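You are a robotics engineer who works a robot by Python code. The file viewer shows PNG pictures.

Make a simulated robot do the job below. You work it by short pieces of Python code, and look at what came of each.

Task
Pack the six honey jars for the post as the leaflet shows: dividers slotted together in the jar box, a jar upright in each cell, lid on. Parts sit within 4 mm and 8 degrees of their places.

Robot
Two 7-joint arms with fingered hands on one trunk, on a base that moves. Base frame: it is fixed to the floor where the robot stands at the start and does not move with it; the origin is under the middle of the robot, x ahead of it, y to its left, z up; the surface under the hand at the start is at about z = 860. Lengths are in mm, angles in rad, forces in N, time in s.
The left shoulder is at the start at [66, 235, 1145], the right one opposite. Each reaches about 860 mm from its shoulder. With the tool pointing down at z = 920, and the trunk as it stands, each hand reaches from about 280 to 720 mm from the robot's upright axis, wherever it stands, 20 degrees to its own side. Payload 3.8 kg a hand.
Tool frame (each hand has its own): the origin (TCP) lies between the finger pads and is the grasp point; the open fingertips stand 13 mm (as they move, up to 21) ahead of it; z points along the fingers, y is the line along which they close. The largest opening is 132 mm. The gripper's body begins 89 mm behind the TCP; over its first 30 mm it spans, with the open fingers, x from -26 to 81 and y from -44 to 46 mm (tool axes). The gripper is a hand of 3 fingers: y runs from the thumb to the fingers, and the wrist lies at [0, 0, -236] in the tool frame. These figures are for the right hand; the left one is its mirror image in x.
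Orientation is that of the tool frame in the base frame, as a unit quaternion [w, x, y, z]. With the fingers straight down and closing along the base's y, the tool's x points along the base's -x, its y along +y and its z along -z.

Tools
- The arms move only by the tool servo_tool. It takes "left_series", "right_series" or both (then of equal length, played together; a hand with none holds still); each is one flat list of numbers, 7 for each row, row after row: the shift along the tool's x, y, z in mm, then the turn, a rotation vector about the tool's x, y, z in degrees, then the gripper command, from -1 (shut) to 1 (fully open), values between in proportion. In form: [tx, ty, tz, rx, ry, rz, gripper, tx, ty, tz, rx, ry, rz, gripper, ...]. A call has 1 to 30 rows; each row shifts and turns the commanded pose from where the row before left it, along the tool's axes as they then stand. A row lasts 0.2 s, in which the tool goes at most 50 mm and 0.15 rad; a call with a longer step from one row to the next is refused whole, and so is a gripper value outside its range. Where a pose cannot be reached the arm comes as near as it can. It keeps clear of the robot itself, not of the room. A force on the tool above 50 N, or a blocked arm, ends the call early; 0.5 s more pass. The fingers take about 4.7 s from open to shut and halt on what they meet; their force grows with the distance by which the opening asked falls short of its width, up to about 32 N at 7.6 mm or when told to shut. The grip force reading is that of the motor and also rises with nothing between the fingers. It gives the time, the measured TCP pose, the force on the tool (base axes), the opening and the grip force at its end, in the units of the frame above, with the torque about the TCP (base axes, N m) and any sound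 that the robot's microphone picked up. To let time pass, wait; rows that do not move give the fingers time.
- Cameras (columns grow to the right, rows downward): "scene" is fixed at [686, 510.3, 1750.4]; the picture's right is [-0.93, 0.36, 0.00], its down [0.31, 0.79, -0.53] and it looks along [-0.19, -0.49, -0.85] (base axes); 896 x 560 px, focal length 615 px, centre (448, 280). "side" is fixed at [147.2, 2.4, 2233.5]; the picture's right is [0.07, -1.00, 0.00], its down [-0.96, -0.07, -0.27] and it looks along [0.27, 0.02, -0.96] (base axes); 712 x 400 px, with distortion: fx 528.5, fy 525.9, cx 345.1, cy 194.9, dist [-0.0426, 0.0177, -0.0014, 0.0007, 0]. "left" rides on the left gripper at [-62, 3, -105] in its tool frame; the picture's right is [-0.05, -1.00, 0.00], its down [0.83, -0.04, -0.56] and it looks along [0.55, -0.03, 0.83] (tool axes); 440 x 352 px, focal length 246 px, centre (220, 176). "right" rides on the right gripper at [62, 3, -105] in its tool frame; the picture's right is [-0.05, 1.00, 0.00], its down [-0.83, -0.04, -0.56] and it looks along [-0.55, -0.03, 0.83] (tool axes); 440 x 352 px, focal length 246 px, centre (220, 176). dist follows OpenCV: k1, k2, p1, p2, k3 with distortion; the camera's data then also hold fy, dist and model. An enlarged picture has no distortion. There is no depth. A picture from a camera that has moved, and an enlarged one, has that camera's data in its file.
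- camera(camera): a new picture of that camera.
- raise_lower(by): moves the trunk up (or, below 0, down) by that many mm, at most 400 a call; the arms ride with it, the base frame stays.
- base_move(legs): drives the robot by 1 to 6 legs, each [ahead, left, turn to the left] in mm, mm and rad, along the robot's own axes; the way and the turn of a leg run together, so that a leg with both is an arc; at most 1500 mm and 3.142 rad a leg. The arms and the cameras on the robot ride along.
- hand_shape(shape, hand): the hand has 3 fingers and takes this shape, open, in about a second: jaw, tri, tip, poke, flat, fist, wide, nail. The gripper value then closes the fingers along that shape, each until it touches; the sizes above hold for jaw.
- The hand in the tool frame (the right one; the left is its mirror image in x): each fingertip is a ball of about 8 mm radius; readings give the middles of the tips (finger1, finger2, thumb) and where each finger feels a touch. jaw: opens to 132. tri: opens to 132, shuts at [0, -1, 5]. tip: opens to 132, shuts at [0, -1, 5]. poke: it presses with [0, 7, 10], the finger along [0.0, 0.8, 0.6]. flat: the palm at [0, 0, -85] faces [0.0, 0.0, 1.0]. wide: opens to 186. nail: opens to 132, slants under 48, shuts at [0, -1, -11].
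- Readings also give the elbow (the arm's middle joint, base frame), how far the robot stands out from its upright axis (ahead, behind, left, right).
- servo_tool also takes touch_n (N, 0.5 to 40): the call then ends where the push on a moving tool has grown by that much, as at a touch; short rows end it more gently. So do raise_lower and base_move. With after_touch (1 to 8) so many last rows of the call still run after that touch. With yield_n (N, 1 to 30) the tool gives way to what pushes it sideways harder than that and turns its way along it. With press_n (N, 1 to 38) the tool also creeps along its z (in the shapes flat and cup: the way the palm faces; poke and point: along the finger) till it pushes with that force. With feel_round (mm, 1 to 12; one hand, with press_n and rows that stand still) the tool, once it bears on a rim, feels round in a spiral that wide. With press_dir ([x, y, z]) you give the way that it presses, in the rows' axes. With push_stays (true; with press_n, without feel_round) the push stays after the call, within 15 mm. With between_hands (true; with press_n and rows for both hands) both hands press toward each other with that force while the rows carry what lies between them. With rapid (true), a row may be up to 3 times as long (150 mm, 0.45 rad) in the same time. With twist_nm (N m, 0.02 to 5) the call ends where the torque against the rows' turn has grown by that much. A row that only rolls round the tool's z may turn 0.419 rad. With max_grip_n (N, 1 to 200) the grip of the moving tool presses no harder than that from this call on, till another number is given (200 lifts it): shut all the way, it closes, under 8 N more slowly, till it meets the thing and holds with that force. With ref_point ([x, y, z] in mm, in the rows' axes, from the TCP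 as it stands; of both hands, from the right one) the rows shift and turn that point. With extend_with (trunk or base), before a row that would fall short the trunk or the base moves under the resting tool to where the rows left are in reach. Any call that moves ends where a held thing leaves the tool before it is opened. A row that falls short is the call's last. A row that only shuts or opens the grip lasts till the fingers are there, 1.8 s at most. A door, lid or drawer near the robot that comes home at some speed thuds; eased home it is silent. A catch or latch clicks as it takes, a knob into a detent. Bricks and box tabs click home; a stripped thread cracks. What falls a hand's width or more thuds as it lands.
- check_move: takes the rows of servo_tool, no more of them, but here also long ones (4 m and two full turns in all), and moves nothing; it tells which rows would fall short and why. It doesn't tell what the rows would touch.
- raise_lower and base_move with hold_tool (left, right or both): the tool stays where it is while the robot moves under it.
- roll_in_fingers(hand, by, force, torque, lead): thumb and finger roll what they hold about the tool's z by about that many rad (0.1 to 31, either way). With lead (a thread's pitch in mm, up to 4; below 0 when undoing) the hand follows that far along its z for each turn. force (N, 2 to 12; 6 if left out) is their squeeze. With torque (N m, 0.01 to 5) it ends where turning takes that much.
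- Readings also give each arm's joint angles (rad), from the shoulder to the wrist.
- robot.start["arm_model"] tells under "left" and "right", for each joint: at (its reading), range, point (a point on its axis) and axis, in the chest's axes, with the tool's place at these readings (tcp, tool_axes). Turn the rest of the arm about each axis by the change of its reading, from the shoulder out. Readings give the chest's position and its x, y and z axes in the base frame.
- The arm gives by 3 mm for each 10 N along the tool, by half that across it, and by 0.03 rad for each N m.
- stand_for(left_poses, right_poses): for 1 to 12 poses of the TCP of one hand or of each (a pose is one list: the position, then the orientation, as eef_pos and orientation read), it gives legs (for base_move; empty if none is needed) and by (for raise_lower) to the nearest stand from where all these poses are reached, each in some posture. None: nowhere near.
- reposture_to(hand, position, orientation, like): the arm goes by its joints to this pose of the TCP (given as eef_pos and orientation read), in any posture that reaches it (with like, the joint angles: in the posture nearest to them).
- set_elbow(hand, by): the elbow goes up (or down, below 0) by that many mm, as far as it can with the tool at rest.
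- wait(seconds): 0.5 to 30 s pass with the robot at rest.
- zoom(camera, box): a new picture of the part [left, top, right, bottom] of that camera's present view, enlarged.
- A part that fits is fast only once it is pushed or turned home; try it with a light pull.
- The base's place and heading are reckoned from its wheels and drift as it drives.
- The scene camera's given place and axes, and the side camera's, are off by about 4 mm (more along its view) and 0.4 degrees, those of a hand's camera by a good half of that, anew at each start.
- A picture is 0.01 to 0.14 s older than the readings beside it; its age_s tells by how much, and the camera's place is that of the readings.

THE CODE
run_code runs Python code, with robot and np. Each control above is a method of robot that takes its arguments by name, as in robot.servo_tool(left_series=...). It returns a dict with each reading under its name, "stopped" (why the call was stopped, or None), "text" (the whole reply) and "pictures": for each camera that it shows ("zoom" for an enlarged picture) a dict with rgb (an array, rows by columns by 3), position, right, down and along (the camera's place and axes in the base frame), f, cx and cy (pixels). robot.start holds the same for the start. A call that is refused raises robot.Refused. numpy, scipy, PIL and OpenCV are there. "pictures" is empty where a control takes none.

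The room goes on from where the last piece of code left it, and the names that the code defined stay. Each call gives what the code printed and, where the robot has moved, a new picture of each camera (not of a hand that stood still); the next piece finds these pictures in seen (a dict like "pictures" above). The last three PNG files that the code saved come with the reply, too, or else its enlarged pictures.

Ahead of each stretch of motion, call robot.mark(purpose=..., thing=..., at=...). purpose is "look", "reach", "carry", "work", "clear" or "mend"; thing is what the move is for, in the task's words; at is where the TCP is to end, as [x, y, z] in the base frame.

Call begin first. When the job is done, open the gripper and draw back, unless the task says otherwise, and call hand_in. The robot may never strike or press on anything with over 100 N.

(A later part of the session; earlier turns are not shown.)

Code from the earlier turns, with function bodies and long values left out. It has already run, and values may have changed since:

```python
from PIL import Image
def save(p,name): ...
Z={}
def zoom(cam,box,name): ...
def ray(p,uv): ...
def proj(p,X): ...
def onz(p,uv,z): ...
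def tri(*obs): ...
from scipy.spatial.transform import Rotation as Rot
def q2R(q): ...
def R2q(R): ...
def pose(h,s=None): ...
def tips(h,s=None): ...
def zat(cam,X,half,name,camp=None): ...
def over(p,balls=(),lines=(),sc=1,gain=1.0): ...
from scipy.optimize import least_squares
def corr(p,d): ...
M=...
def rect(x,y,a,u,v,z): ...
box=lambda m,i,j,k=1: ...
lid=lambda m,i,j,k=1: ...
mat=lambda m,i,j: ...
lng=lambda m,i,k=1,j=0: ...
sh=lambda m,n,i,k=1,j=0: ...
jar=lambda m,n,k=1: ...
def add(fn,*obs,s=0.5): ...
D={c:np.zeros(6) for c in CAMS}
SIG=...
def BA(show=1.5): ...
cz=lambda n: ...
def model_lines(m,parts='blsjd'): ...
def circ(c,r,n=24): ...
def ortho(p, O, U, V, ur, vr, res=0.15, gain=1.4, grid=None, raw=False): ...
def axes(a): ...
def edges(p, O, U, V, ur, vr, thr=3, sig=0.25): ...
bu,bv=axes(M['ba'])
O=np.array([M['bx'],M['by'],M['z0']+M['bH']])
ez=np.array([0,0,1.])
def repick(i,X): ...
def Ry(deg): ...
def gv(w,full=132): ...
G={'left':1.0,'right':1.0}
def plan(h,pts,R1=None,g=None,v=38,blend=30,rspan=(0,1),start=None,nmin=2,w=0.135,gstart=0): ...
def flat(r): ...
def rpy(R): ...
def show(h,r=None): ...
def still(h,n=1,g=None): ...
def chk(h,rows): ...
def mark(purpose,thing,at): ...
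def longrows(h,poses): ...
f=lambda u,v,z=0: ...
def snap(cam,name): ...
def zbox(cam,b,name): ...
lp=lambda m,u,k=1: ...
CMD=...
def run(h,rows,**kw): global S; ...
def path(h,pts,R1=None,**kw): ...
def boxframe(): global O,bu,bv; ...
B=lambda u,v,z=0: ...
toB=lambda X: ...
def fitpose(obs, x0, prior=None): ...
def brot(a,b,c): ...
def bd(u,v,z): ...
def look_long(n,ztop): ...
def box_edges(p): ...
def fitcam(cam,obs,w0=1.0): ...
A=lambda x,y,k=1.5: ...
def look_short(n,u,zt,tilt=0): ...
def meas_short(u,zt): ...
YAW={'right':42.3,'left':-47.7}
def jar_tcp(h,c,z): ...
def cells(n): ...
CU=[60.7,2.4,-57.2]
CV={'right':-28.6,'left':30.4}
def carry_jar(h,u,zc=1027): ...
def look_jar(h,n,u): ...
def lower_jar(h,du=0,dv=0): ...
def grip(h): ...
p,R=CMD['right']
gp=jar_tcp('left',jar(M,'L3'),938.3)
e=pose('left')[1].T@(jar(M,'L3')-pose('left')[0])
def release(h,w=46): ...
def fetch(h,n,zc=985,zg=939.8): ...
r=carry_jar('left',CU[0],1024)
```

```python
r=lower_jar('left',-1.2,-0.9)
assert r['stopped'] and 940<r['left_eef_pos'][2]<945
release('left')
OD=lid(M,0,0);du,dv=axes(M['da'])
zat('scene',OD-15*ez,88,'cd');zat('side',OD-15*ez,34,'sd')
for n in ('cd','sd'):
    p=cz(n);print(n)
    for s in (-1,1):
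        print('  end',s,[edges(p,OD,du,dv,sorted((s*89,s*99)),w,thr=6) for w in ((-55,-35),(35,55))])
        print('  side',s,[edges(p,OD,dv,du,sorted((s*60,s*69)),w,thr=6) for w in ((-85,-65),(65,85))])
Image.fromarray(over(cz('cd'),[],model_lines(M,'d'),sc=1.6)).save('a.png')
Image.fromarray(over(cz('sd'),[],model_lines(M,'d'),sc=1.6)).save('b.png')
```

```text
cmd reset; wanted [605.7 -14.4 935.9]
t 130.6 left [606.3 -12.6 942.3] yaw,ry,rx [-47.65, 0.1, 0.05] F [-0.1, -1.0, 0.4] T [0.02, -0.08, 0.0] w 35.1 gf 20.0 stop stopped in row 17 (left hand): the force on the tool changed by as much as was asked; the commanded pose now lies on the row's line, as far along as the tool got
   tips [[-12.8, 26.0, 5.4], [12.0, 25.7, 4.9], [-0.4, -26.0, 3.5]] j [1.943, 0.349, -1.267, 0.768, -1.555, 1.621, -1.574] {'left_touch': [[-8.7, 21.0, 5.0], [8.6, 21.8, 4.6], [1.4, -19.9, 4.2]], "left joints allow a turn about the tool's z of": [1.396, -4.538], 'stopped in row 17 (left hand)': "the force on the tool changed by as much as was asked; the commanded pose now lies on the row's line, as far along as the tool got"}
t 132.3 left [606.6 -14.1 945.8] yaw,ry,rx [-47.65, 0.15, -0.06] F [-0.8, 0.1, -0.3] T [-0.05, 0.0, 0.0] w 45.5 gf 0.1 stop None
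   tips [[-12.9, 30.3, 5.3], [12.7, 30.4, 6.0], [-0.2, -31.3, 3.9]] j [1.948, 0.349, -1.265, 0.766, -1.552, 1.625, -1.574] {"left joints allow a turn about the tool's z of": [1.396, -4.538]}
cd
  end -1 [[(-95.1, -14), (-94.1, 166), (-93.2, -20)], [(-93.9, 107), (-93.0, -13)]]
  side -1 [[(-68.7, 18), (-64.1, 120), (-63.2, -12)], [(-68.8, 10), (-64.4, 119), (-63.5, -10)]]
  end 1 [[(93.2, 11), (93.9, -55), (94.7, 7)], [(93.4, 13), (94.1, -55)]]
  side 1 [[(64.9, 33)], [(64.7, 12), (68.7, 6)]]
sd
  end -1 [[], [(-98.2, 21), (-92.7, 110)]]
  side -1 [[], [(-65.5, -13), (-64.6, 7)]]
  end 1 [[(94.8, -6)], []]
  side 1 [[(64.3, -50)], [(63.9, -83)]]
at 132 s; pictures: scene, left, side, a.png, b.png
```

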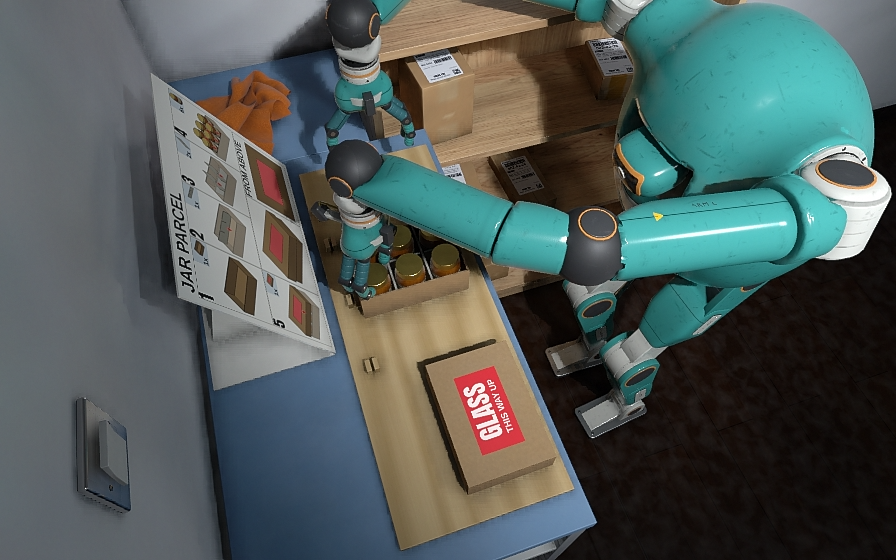

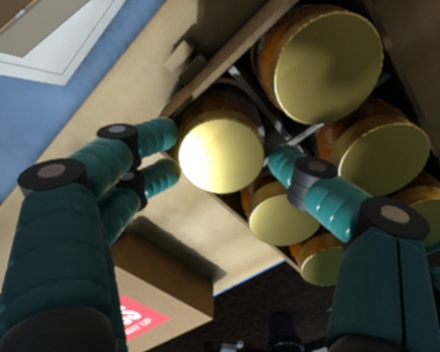

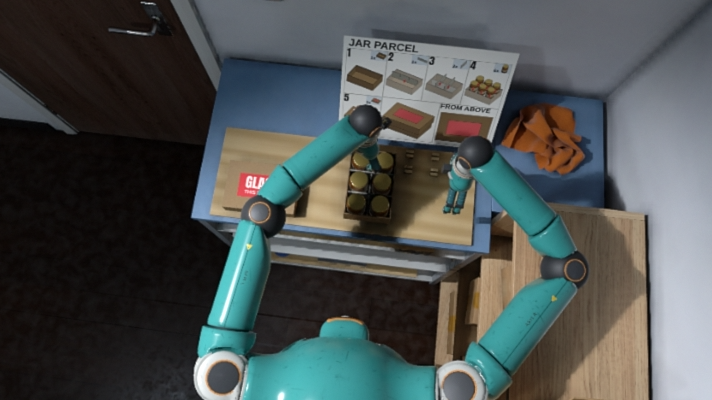

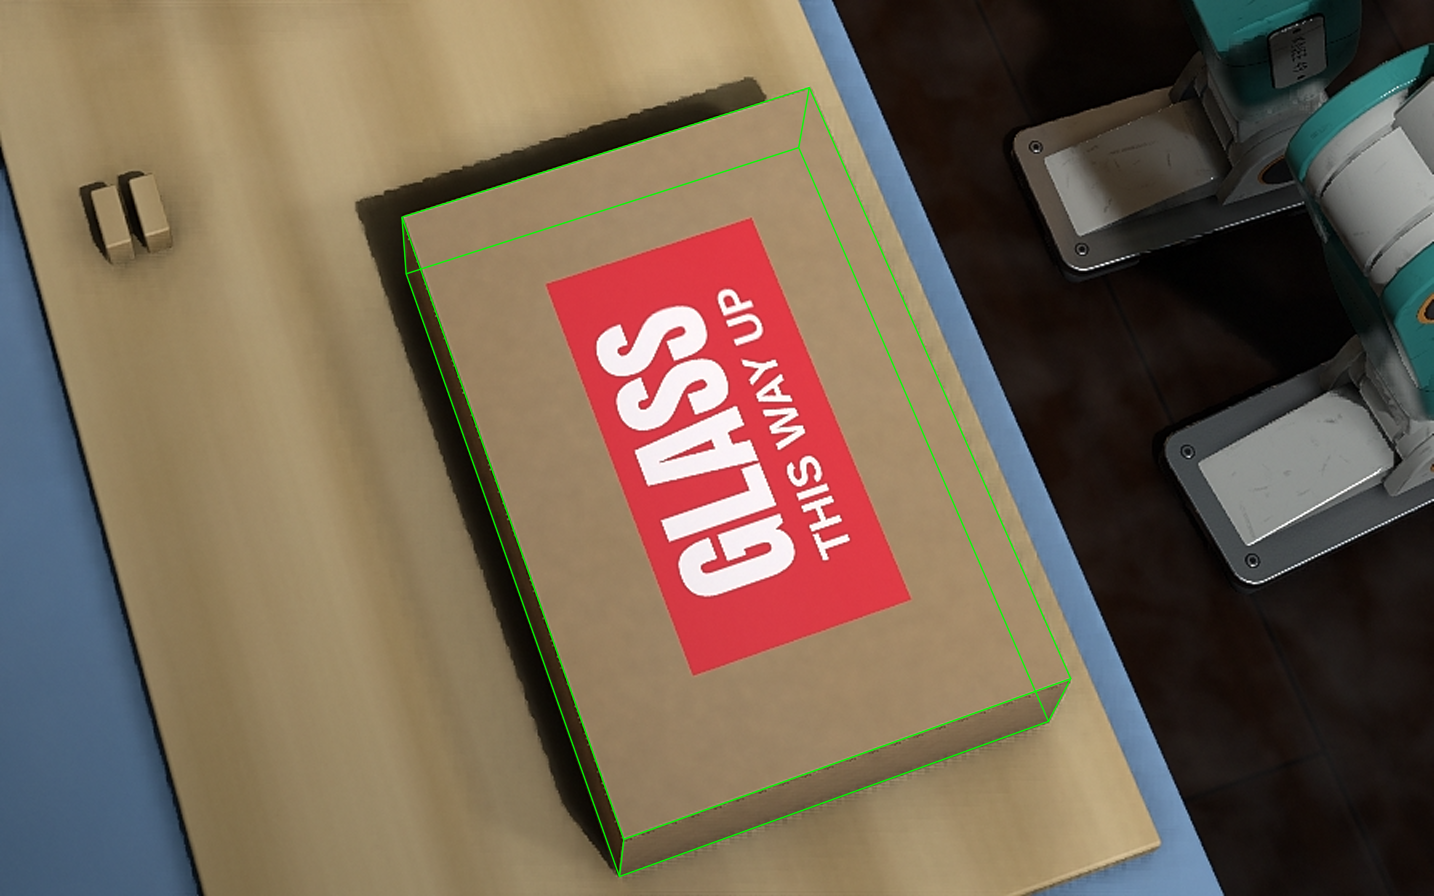

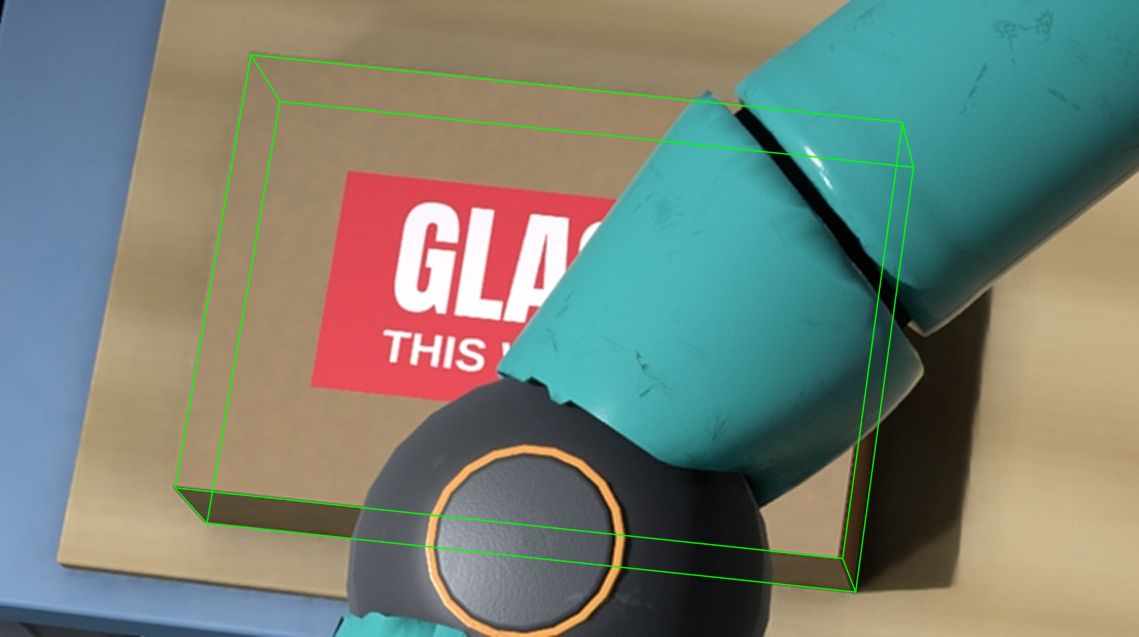

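```python
mark('reach','lid',[520.7,243.8,897])
p,R=CMD['left']
r=run('left',path('left',[[p[0],p[1],985],[520.7,243.8,985],[520.7,243.8,945]],Ry(-92),g=1,v=25,blend=[(22,45),(60,30)],gstart=0.04,rspan=(0.15,0.9)))
S=robot.hand_shape(shape='wide',hand='left');G['left']=1;show('left')
pc,ps=cells('24')
snap('right','r24');zbox('right',[125,190,325,350],'r24b')
L=[]
for u in CU:
    for v in CV.values(): L+=circ(B(u,v,18.3),21.7,36)
Image.fromarray(np.hstack([over(pc,[],L,gain=1.3),over(ps,[],L,sc=560/398,gain=1.3)[:560,200:800]])).save('b.png')
Image.fromarray(over(cz('r24b'),[],[],sc=2,gain=1.6)).save('c.png')
```

```text
t 135.7 left [520.9 246.6 944.7] yaw,ry,rx [-91.78, 0.24, 0.08] F [0.1, 0.3, 0.8] T [0.01, 0.01, -0.01] w 131.8 gf 0.1 stop None
   tips [[-12.0, 73.8, 4.4], [11.7, 73.8, 5.1], [0.4, -75.4, 4.3]] j [1.651, 1.192, -1.143, 1.676, -1.501, 1.62, -2.313] {"left joints allow a turn about the tool's z of": [0.698, -5.236]}
t 136.6 left [521.  246.2 944.9] yaw,ry,rx [-91.78, 0.24, 0.08] F [-0.4, 0.3, -0.6] T [0.0, -0.01, -0.02] w 184.8 gf 0.0 stop None
   tips [[-12.2, 100.5, -11.5], [12.6, 101.4, -11.5], [-0.6, -100.7, -14.6]] j [1.653, 1.192, -1.143, 1.676, -1.501, 1.62, -2.313] {}
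  end -1 [[(-88.4, -58), (-86.0, -76), (-85.1, -116), (-82.4, 35)], [(-88.5, -12), (-86.1, -85), (-85.2, -110)]]
  side -1 [[(-63.9, -20), (-60.1, -18), (-56.5, -11)], [(-63.4, -22)]]
  end 1 [[(83.0, -41), (85.5, -11), (88.2, 124), (91.4, -73)], [(85.4, -23), (88.1, 141), (91.3, -104), (92.8, -54)]]
  side 1 [[(57.5, -28), (58.5, 187), (59.3, -13), (61.0, -10)], [(57.6, -34), (58.6, 166), (59.4, -12)]]
  end -1 [[(-88.7, 73), (-85.8, -108)], [(-88.8, 76), (-86.0, -92)]]
  side -1 [[(-59.9, 81), (-58.9, -10), (-56.6, -61)], [(-56.9, -21)]]
  end 1 [[(88.1, 40), (91.4, 32)], [(88.5, 37), (91.3, 19)]]
  side 1 [[(55.5, -22), (58.6, 112), (59.7, -8), (61.3, -39)], [(54.9, -19), (58.6, 100), (59.8, -8)]]
at 137 s; pictures: scene, left, side, a.png, b.png, c.png
```

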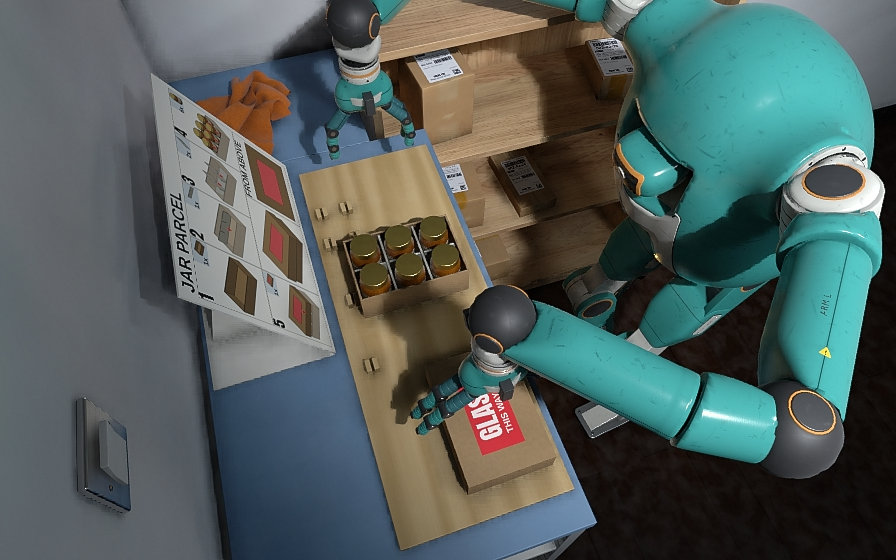

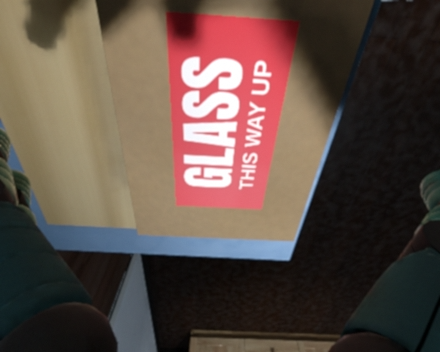

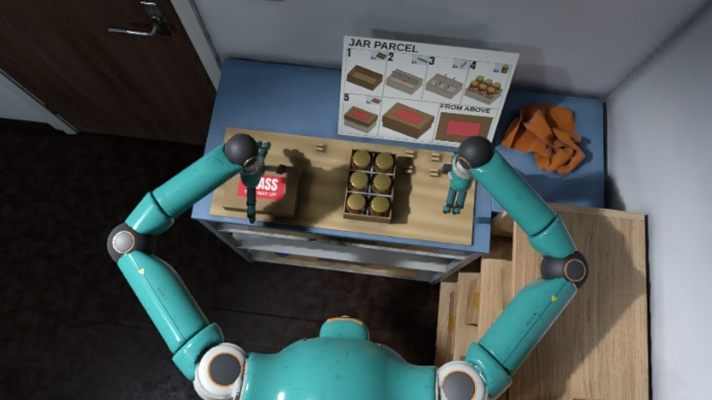

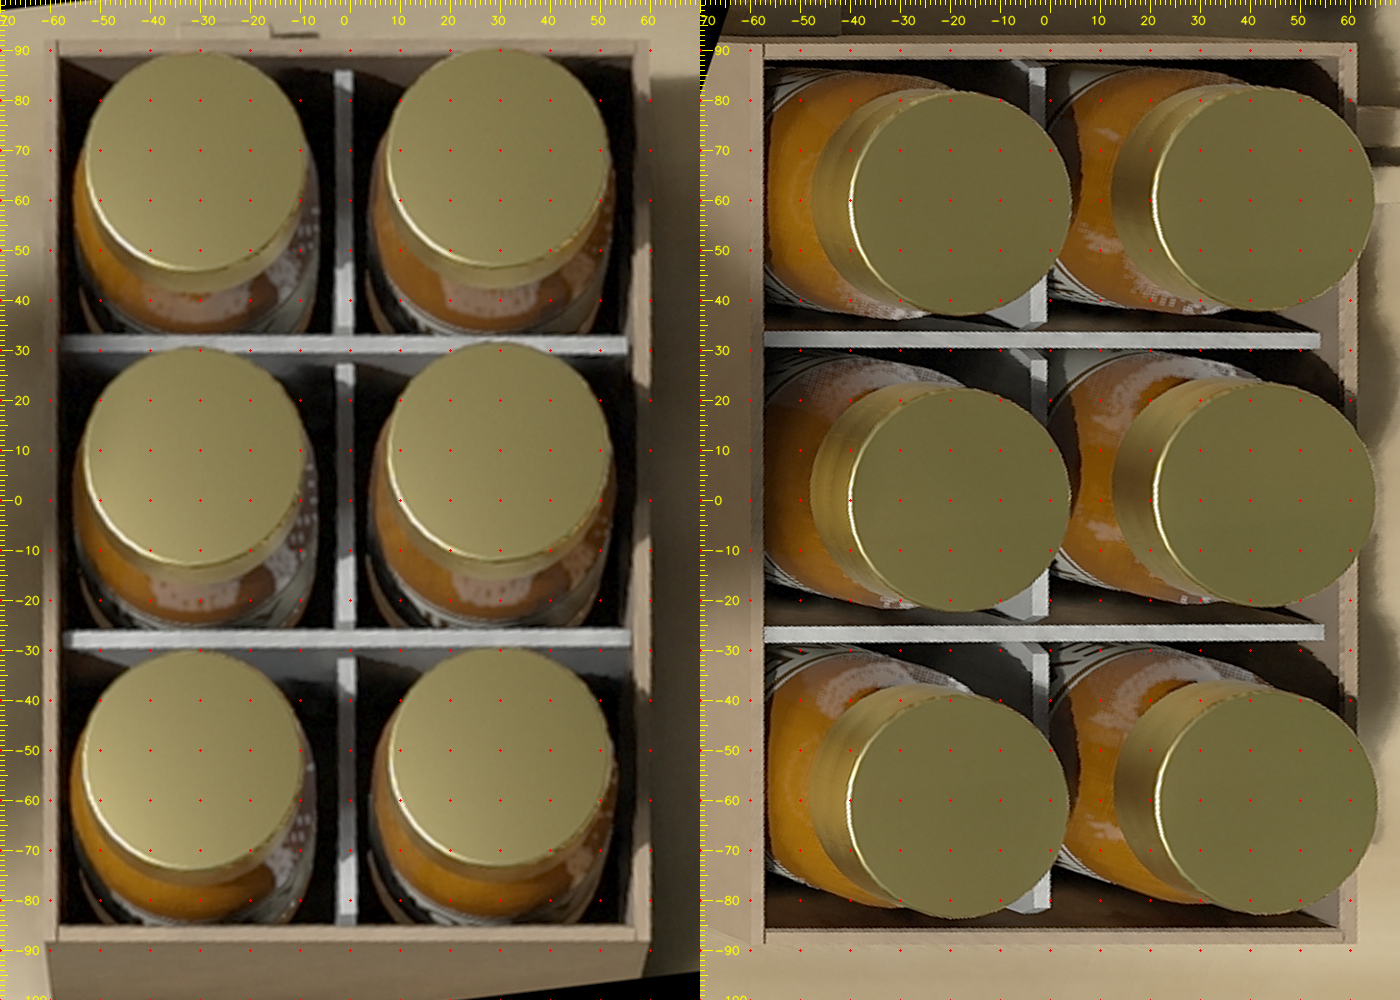

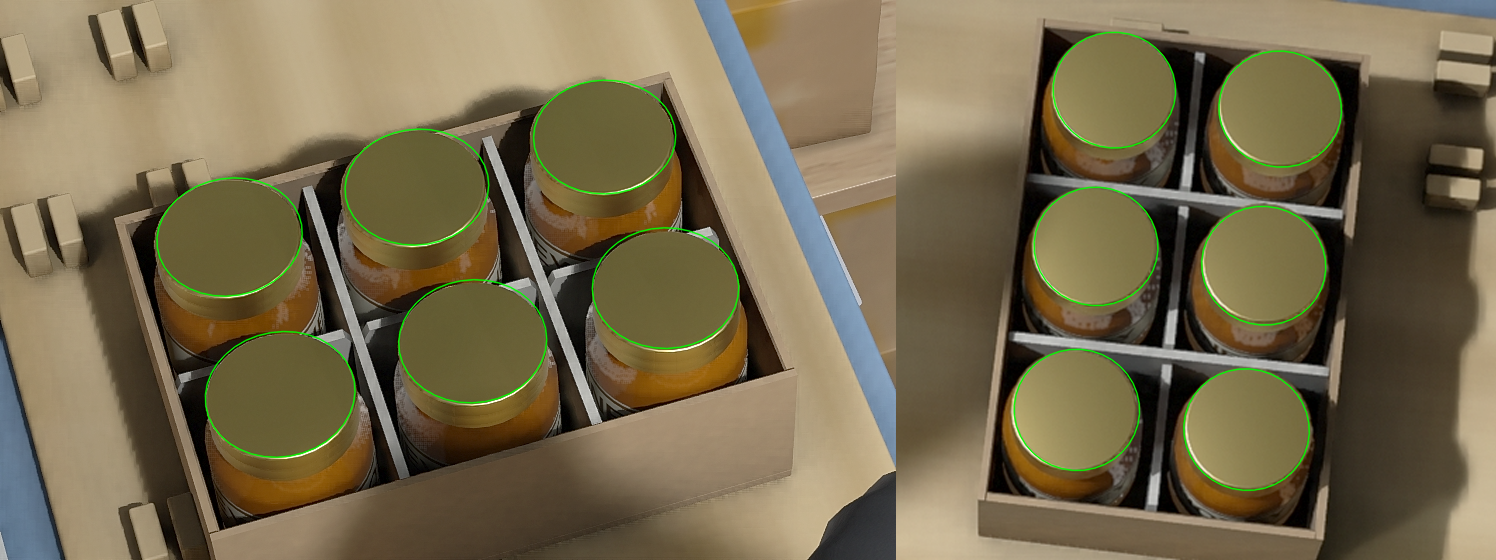

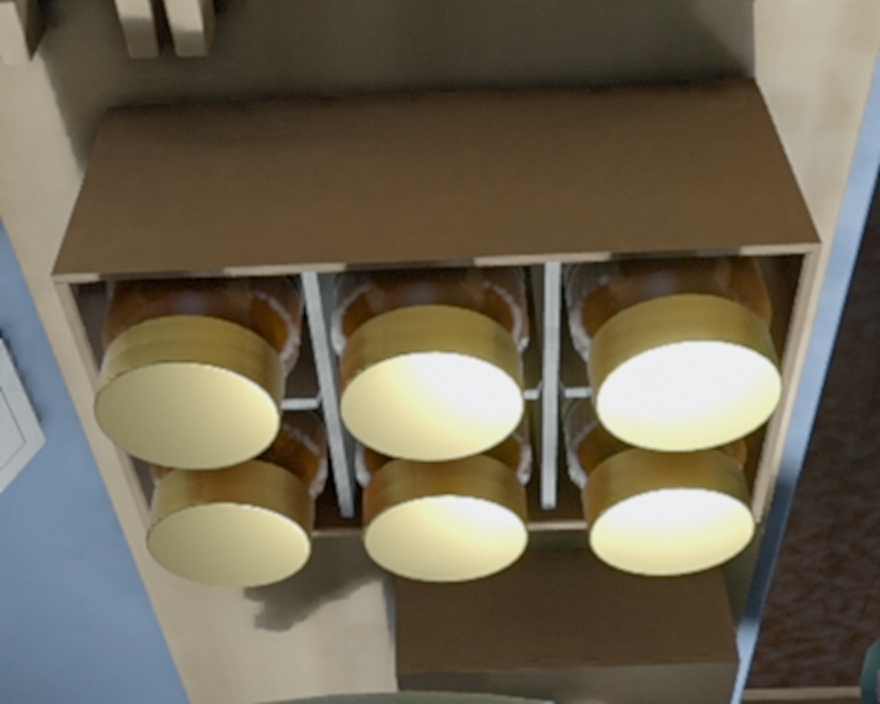

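```python
r=run('left',path('left',[[520.5,242.6,902]],Ry(-92.1),g=gv(146,186),v=9))
print(tips('left'));print(pose('left')[1].T@(OD-pose('left')[0]))
zat('scene',OD+10*ez,90,'cd');Image.fromarray(over(cz('cd'),[(t,8) for t in tips('left')],[],sc=1.4)).save('a.png')
```

```text
t 138.3 left [521.2 243.3 902.6] yaw,ry,rx [-91.78, 0.24, 0.08] F [0.4, -0.3, -0.1] T [-0.02, 0.02, 0.03] w 142.9 gf 0.0 stop None
   tips [[-11.8, 81.5, 0.8], [12.4, 80.6, 2.5], [-0.2, -82.1, 1.2]] j [1.583, 1.169, -1.168, 1.682, -1.559, 1.546, -2.306] {"left joints allow a turn about the tool's z of": [0.698, -5.236]}
[[602.3 229.  901.4]
 [602.1 253.2 899.8]
 [439.1 245.7 901.7]]
[ 0.5 -0.6 -6.5]
at 138 s; pictures: scene, left, side, a.png
```

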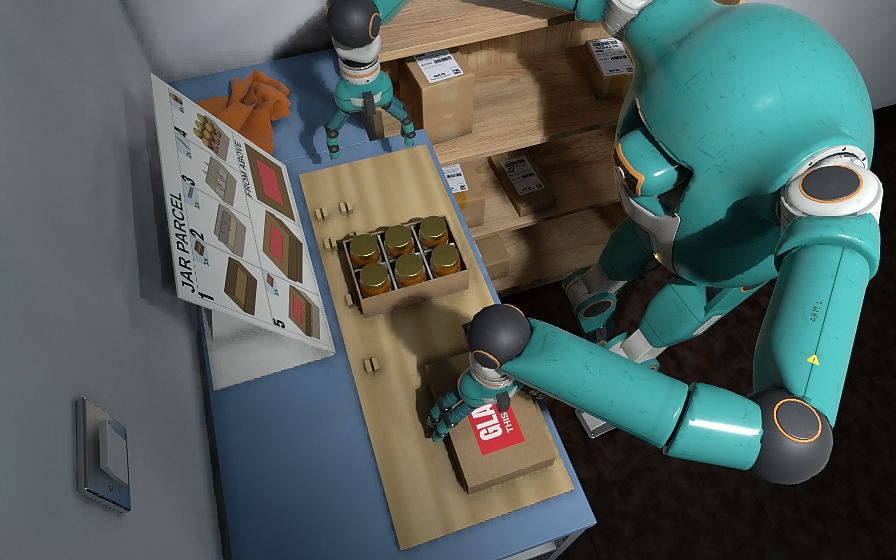

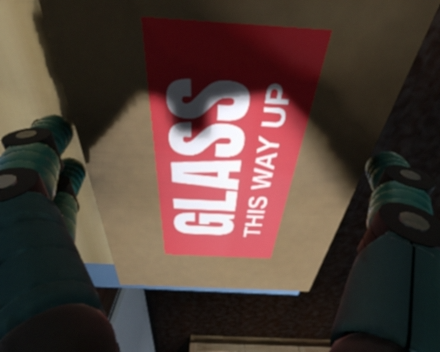

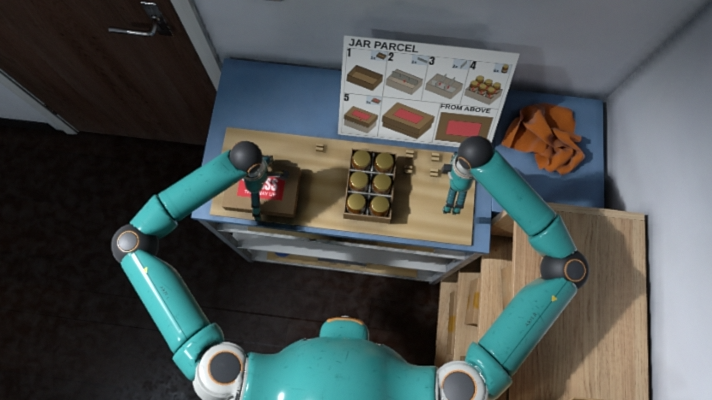

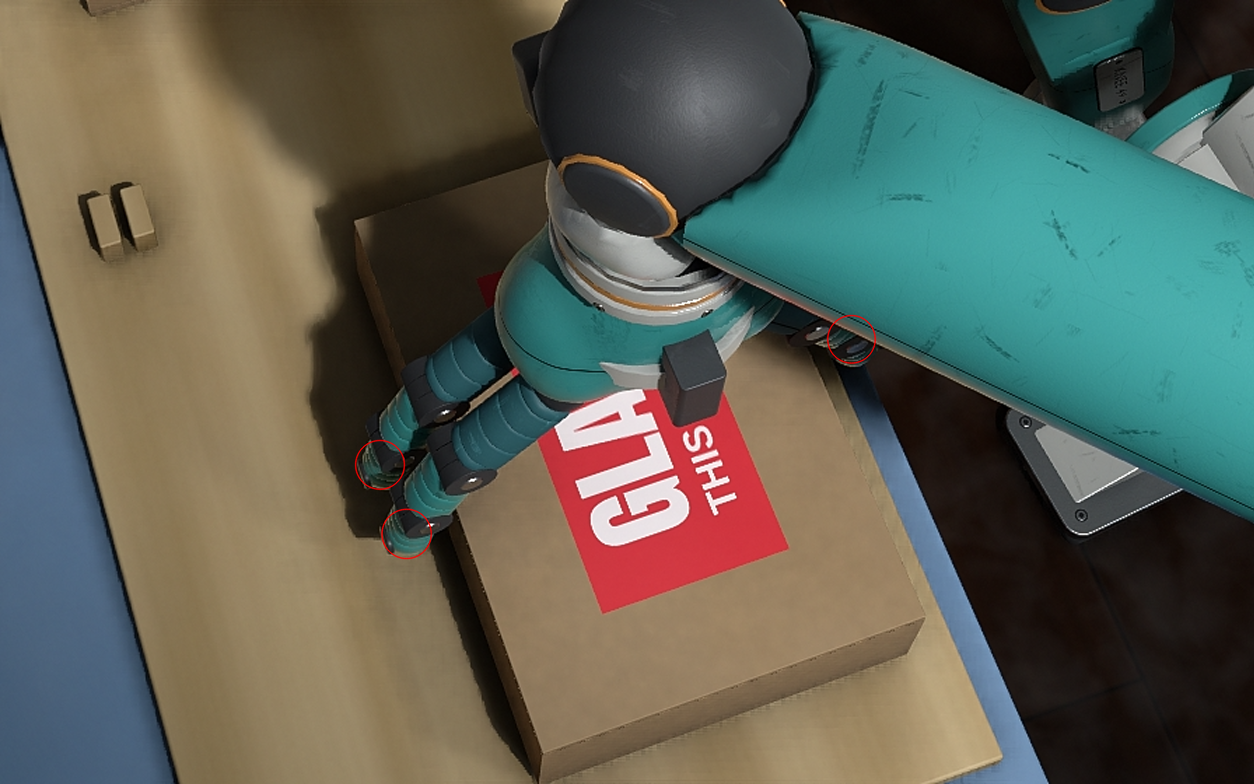

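```python
r=run('left',still('left',1,-1),max_grip_n=15)
assert all(t is not None for t in r.get('left_touch',[None])) and r['left_gripper_force']>8
snap('left','l25');pg,Rg=pose('left');LID_T=Rg.T@(OD-pg);print(LID_T)
p,R=CMD['left'];t=B(1.3,1.0,0);t[2]=971
mark('carry','lid',[t[0],t[1],941])
r=run('left',path('left',[[p[0],p[1],1003],[t[0],t[1],1003],t],Ry(-2.7),v=26,blend=[(55,50),(40,20)],rspan=(0.1,0.85),w=0.12))
```

```text
t 139.9 left [521.3 243.4 902.7] yaw,ry,rx [-91.78, 0.24, 0.08] F [0.8, -0.3, 0.0] T [-0.02, 0.02, 0.0] w 126.4 gf 15.3 stop None
   tips [[-11.7, 71.0, 5.0], [12.5, 71.0, 5.3], [-0.2, -70.4, 4.9]] j [1.583, 1.169, -1.166, 1.682, -1.557, 1.546, -2.306] {'left_mean force': [0.15, -0.07, 0.21], 'left_touch': [[-11.2, 64.8, -5.2], [12.1, 65.3, -5.1], [0.1, -64.2, -6.6]], 'right_mean force': [-0.03, 0.18, 0.12], "left joints allow a turn about the tool's z of": [0.698, -5.236]}
[ 0.4 -0.7 -6.4]
t 144.1 left [547.3 -40.1 971.3] yaw,ry,rx [-2.64, -0.0, 0.11] F [1.0, 0.3, -0.3] T [0.0, 0.0, -0.01] w 126.0 gf 15.3 stop None
   tips [[-11.7, 71.0, 5.0], [12.5, 71.0, 5.3], [-0.2, -70.4, 4.9]] j [1.969, 0.442, -1.255, 1.115, -1.504, 1.653, -0.518] {'left_touch': [[-11.1, 65.5, -5.2], [12.6, 64.9, -5.5], [-0.2, -63.6, -6.4]], "left joints allow a turn about the tool's z of": [2.443, -3.491]}
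at 144 s; pictures: scene, left, side
```

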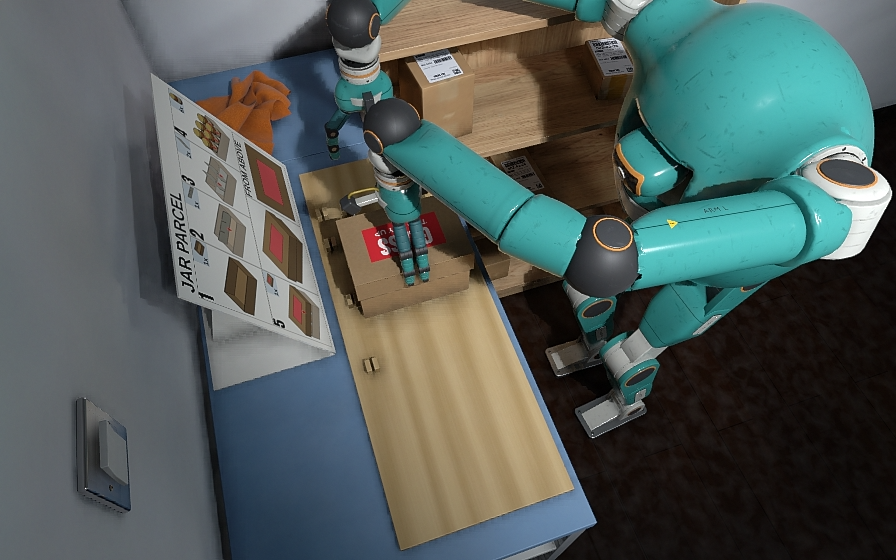

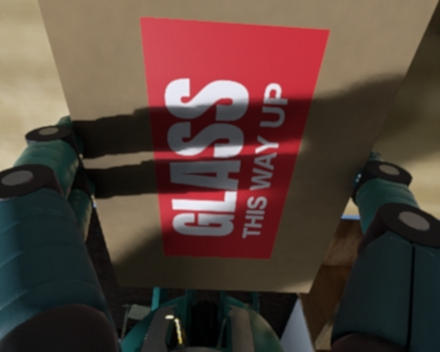

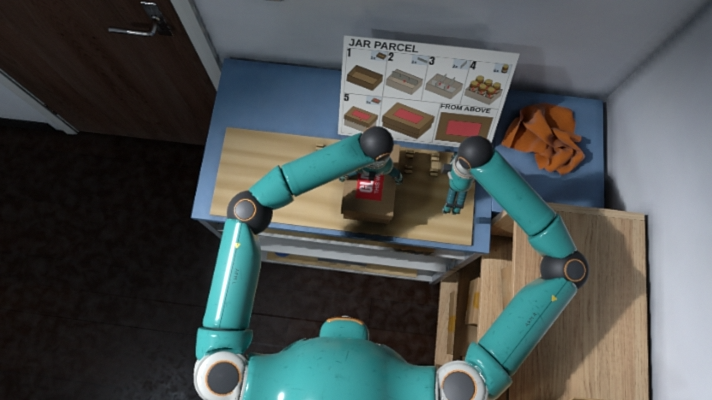

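```python
def lid_lines(x):
    Rb=np.array([bu,bv,ez]).T;W=lambda q:B(*x[:3])+Rb@Rot.from_euler('xyz',x[3:6],degrees=True).apply(q)
    cs=[(94,64.5),(94,-64.5),(-94,-64.5),(-94,64.5)];L=[]
    for a,b in zip(cs,cs[1:]+cs[:1]): L+=[(W((*a,0)),W((*b,0))),(W((*a,-41.6)),W((*b,-41.6))),(W((*a,0)),W((*a,-41.6)))]
    return L
def look_lid(n,zt):
    zat('scene',B(0,10,zt-30),62,'c'+n);zat('side',B(-60,0,zt-25),22,'s'+n);snap('right','r'+n);zbox('right',[125,190,325,350],'rb'+n)
    pc,ps,pr=cz('c'+n),cz('s'+n),cz('rb'+n)
    Image.fromarray(over(pc,sc=2,gain=1.5)).save('a.png');Image.fromarray(over(ps,sc=2,gain=1.7)).save('b.png');Image.fromarray(over(pr,sc=3,gain=1.7)).save('c.png')
    print('tcp',toB(pose('left')[0]),'cmd',toB(CMD['left'][0]));return pc,ps,pr
pc,ps,pr=look_lid('26',52)
```

```text
tcp [ 1.6  0.4 45.5] cmd [ 1.3  1.  45.2]
at 144 s; pictures: a.png, b.png, c.png
```

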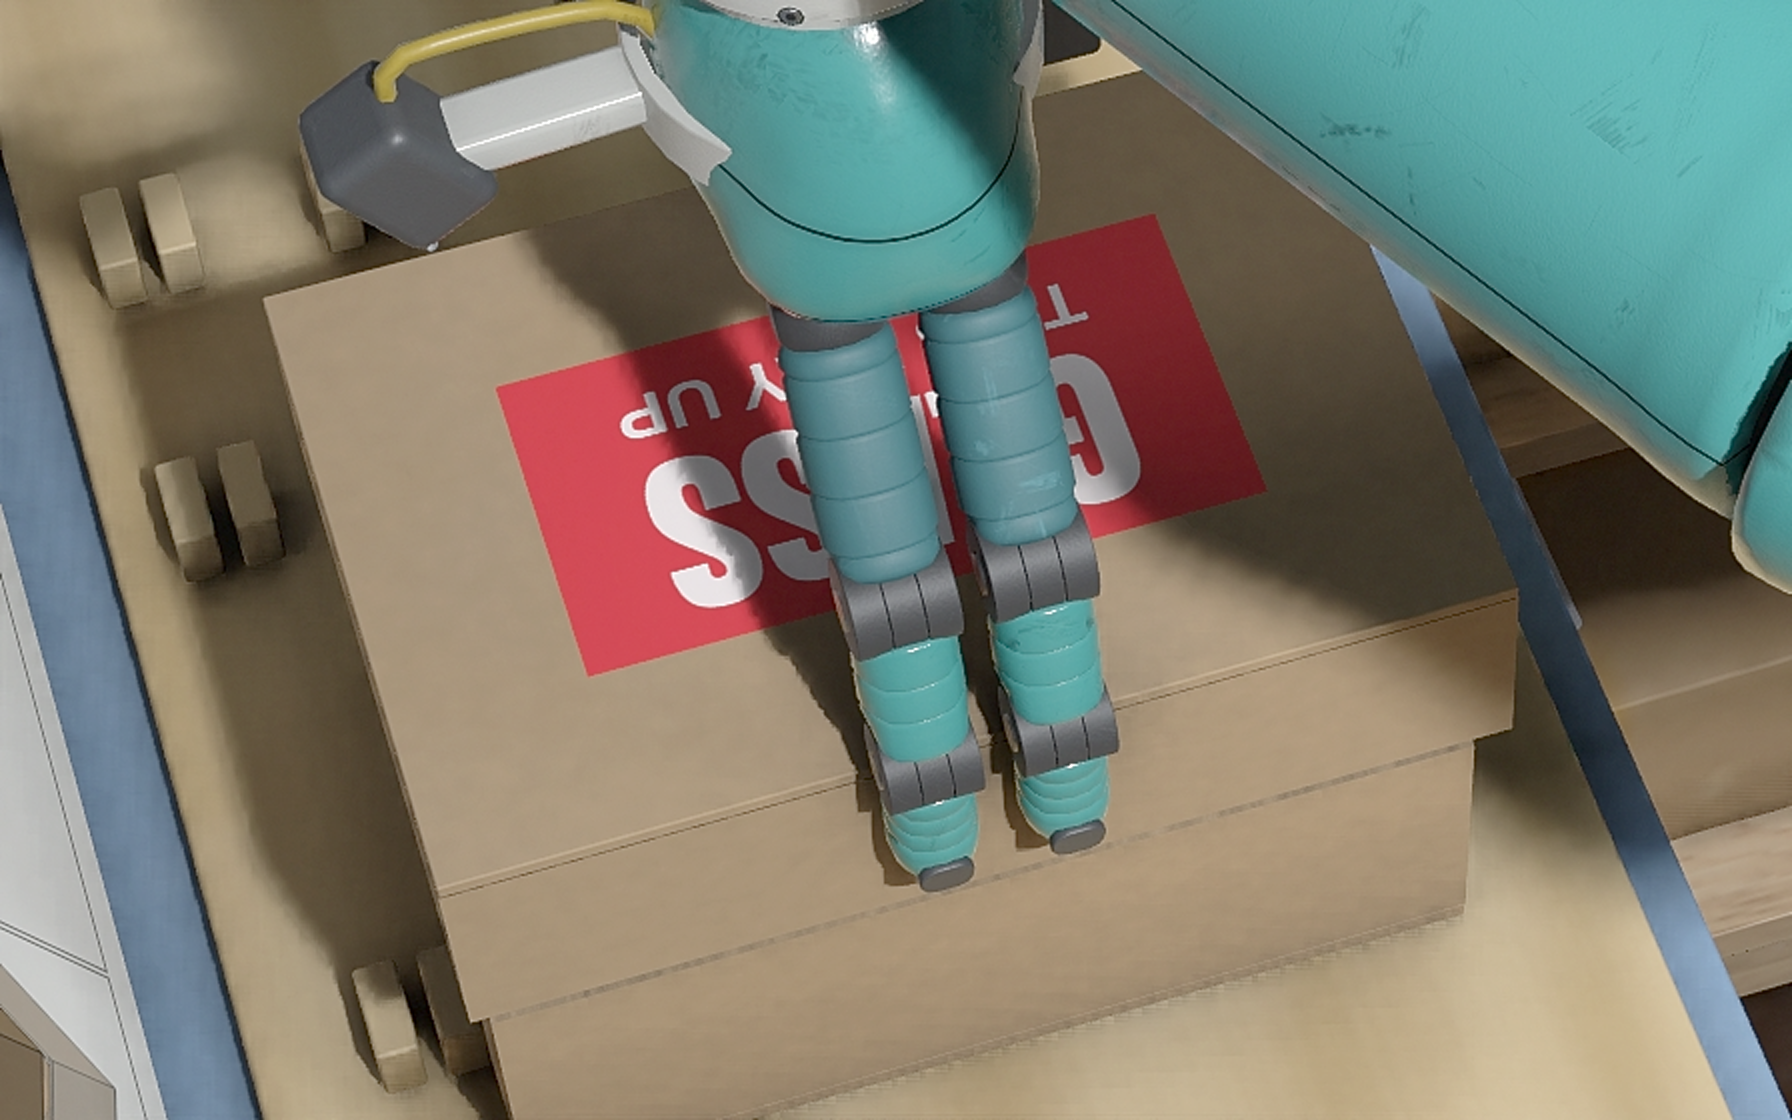

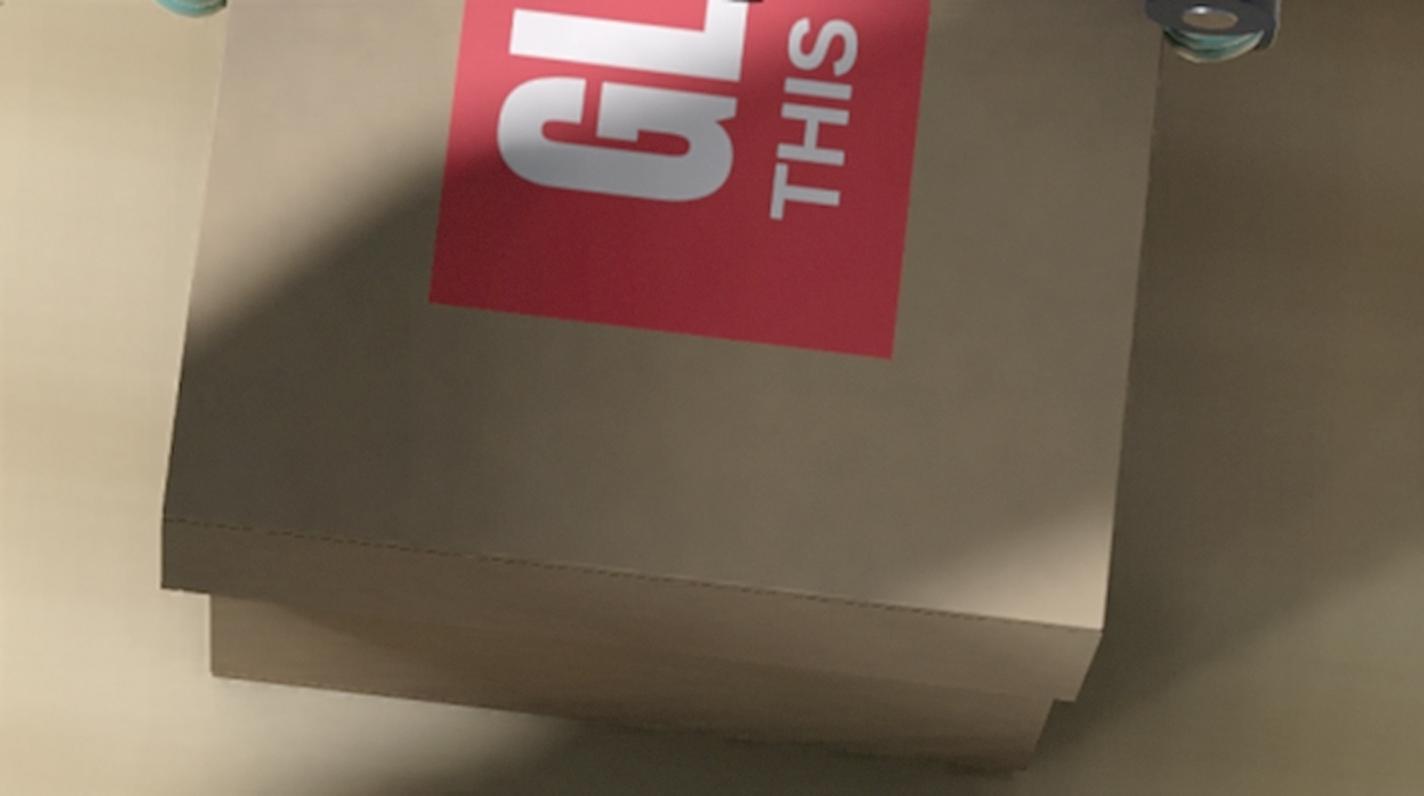

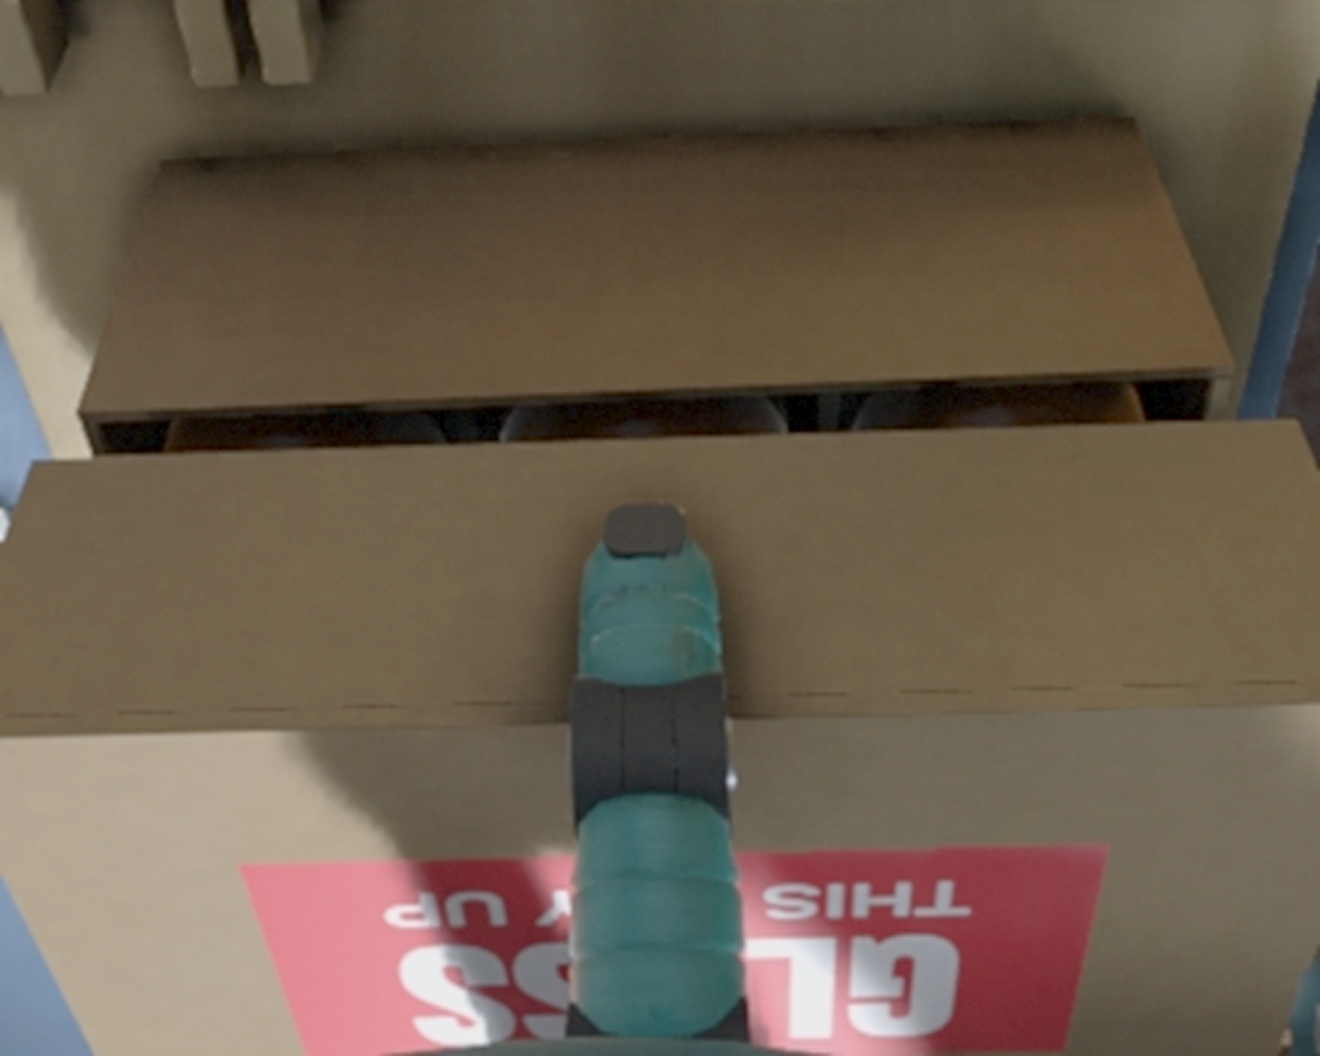

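```python
ob=[(Z['rb26'],A(80,413,3),B(91.3,-59.8)),(Z['rb26'],A(1231,365,3),B(-88.7,-59.8)),(Z['rb26'],A(161,162,3),B(91.3,-59.8,-58)),(Z['rb26'],A(1132,118,3),B(-88.7,-59.8,-58))]
for uv,(u,v) in zip([(187,415),(432,405),(688,396),(229,544),(446,538),(671,532)],[(61.2,-28.6),(2.8,-28.6),(-56.8,-28.6),(60.6,31),(2.2,31),(-57.2,31)]): ob.append((Z['r24b'],A(*uv,2),B(u,v,18.3)))
def resr(d): return np.r_[np.concatenate([(proj(corr(p,d),X)-uv)*(1 if i<4 else .4) for i,(p,uv,X) in enumerate(ob)]),(d-D['right'])/SIG['right']*0.5]
o=least_squares(resr,D['right']);print(o.x,o.fun);D['right']=o.x;pr=cz('rb26')
a,b,H=94,64.5,41.6
obs=[(pc,A(264,298,2),(a,-b,0)),(pc,A(436,887,2),(a,b,0)),(pc,A(1518,589,2),(-a,b,0)),(pc,A(471,1022,2),(a,b,-H)),(pc,A(1511,729,2),(-a,b,-H))]
obs+=[(ps,A(164,514,2),(-a,b,0)),(ps,A(1104,629,2),(-a,-b,0)),(ps,A(161,587,2),(-a,b,-H)),(ps,A(1075,701,2),(-a,-b,-H))]
obs+=[(pr,A(33,462,3),(a,-b,-H)),(pr,A(1298,420,3),(-a,-b,-H))]
x=fitpose(obs,[1,1,52,0,0,0])
for l in lid_lines(x)[1::3]: print(toB(l[0]))
print('box bottom in side',toB(onz(ps,A(211,676,2),O[2]-58)),toB(onz(ps,A(1024,772,2),O[2]-58)),'scene',toB(onz(pc,A(1464,913,2),O[2]-58)))
```

```text
[ 0.7 -3.1 -3.3 -0.3 -0.   0.2] [-0.4 -0.  -0.4  0.4  0.9 -1.1 -0.1 -0.8  0.3  0.8  0.4  0.9 -0.2  0.9  0.1  0.4  0.1  0.2 -0.3 -0.1 -0.3 -0.5 -0.6  0.6  0.3  0.8]
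pose [0.97, 2.06, 53.83, 0.49, 0.41, -0.34] res [-0.26, -0.08, -0.2, 0.51, 0.3, 0.2, -0.45, -0.41, 0.38, -0.44, -0.09, 0.15, 0.18, 0.51, 0.1, 0.11, 0.05, 0.15, 0.28, -0.12, -0.93, 0.53]
[95.1 66.3 12.1]
[ 94.3 -62.6  11. ]
[-93.7 -61.5  12.3]
[-92.9  67.5  13.4]
box bottom in side [-88.5  61.  -58. ] [-88.6 -59.7 -58. ] scene [-88.5  60.5 -58. ]
at 144 s; pictures: none, as the robot has not moved
```

```python
def lid_edges(zt):
    zat('side',B(0,0,zt),40,'sl');p2=cz('sl');T_=B(0,0,zt)
    print('side: sides',[[edges(p2,T_,bv,bu,sorted((s*59,s*71)),(a-6,a+6),thr=8) for a in (-85,-50,60,85)] for s in (1,-1)])
    print('side: label v',[edges(ps,T_,bv,bu,(-40,40),(-55,-48),thr=30)],'label u',[edges(ps,T_,bu,bv,(-62,-50),(a-4,a+4),thr=20) for a in (-24,28)])
    print('scene: label v',[[edges(pc,T_,bv,bu,sorted((s*27,s*38)),(a-3,a+3),thr=30) for a in (-51,53)] for s in (1,-1)])
    print('scene: label u',[[edges(pc,T_,bu,bv,sorted((s*50,s*62)),(a-4,a+4),thr=30) for a in (-24,28)] for s in (1,-1)])
    print('scene: ends',[[edges(pc,T_,bu,bv,sorted((s*89,s*99)),(a-4,a+4),thr=12) for a in (-55,0,55)] for s in (1,-1)])
    print('right: label v',[edges(pr,T_,bv,bu,(-38,-24),(a-3,a+3),thr=8,sig=.5) for a in (-51,53)])
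lid_edges(53.8)
```

```text
side: sides [[[(67.3, 128), (68.4, -13)], [(67.0, 24)], [], []], [[(-61.6, 102)], [(-61.7, 25)], [(-62.1, 96), (-61.0, -8)], [(-62.6, -24), (-61.8, 32)]]]
side: label v [[]] label u [[(-58.5, -28)], []]
scene: label v [[[], [(33.5, 67)]], [[], [(-30.1, -63)]]]
scene: label u [[[(60.8, 69)], [(61.0, 69)]], [[], []]]
scene: ends [[[(94.6, -93)], [(94.7, -77), (95.7, -49)], [(94.9, -97), (95.9, -46)]], [[], [(-93.0, -87)], [(-93.1, 12)]]]
right: label v [[(-25.5, -8)], [(-27.8, 13)]]
at 144 s; pictures: 231_zoom.png
```

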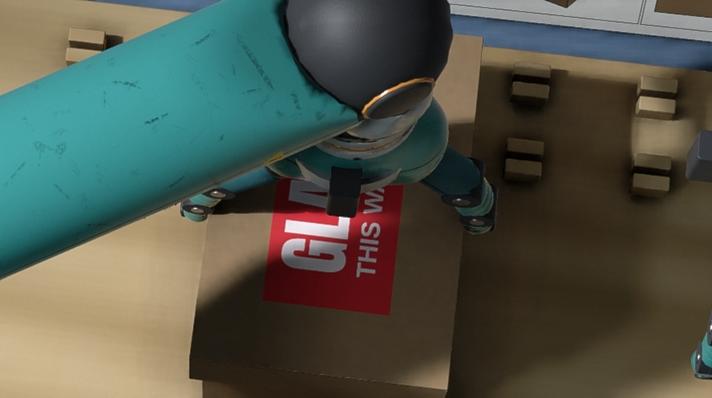

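```python
p,R=CMD['left'];R1=brot(-0.3,-0.3,0.3)@R
r=run('left',path('left',[p+bd(0.3,-1.5,-4),p+bd(0.3,-1.5,-9)],R1,v=3,blend=2,rspan=(0,0.5)),touch_n=2)
pc,ps,pr=look_lid('27',44);lid_edges(53.8-45.5+toB(pose('left')[0])[2])
```

```text
t 145.5 left [547.2 -40.  963.2] yaw,ry,rx [-2.64, -0.0, 0.11] F [1.0, -0.1, -0.4] T [0.02, 0.0, -0.01] w 126.0 gf 14.5 stop None
   tips [[-11.7, 71.0, 5.0], [12.5, 71.0, 5.3], [-0.2, -70.4, 4.9]] j [1.957, 0.435, -1.262, 1.114, -1.511, 1.639, -0.518] {'left_touch': [[-11.5, 64.7, -4.2], [12.3, 64.9, -5.1], [0.4, -64.1, -6.7]], "left joints allow a turn about the tool's z of": [2.443, -3.491]}
tcp [ 1.5  0.4 37.4] cmd [ 1.6 -0.5 36.2]
side: sides [[[(66.1, 128), (67.2, -13)], [(65.7, 22)], [], []], [[(-62.7, 104)], [(-62.8, 26)], [(-63.3, 94), (-62.2, -8)], [(-64.0, -22), (-63.1, 37)]]]
side: label v [[]] label u [[(-58.0, -28)], []]
scene: label v [[[], [(32.5, 66)]], [[], [(-31.0, -64)]]]
scene: label u [[[(61.5, 70)], [(61.7, 64)]], [[(-58.3, -30)], []]]
scene: ends [[[(95.3, -93)], [(95.4, -77), (96.4, -47)], [(95.6, -96), (96.6, -52)]], [[], [(-92.9, 30), (-92.2, -71)], [(-92.8, 32), (-92.0, -18)]]]
right: label v [[(-28.7, -8)], [(-30.5, 13)]]
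at 146 s; pictures: scene, left, side, a.png, b.png, c.png
```

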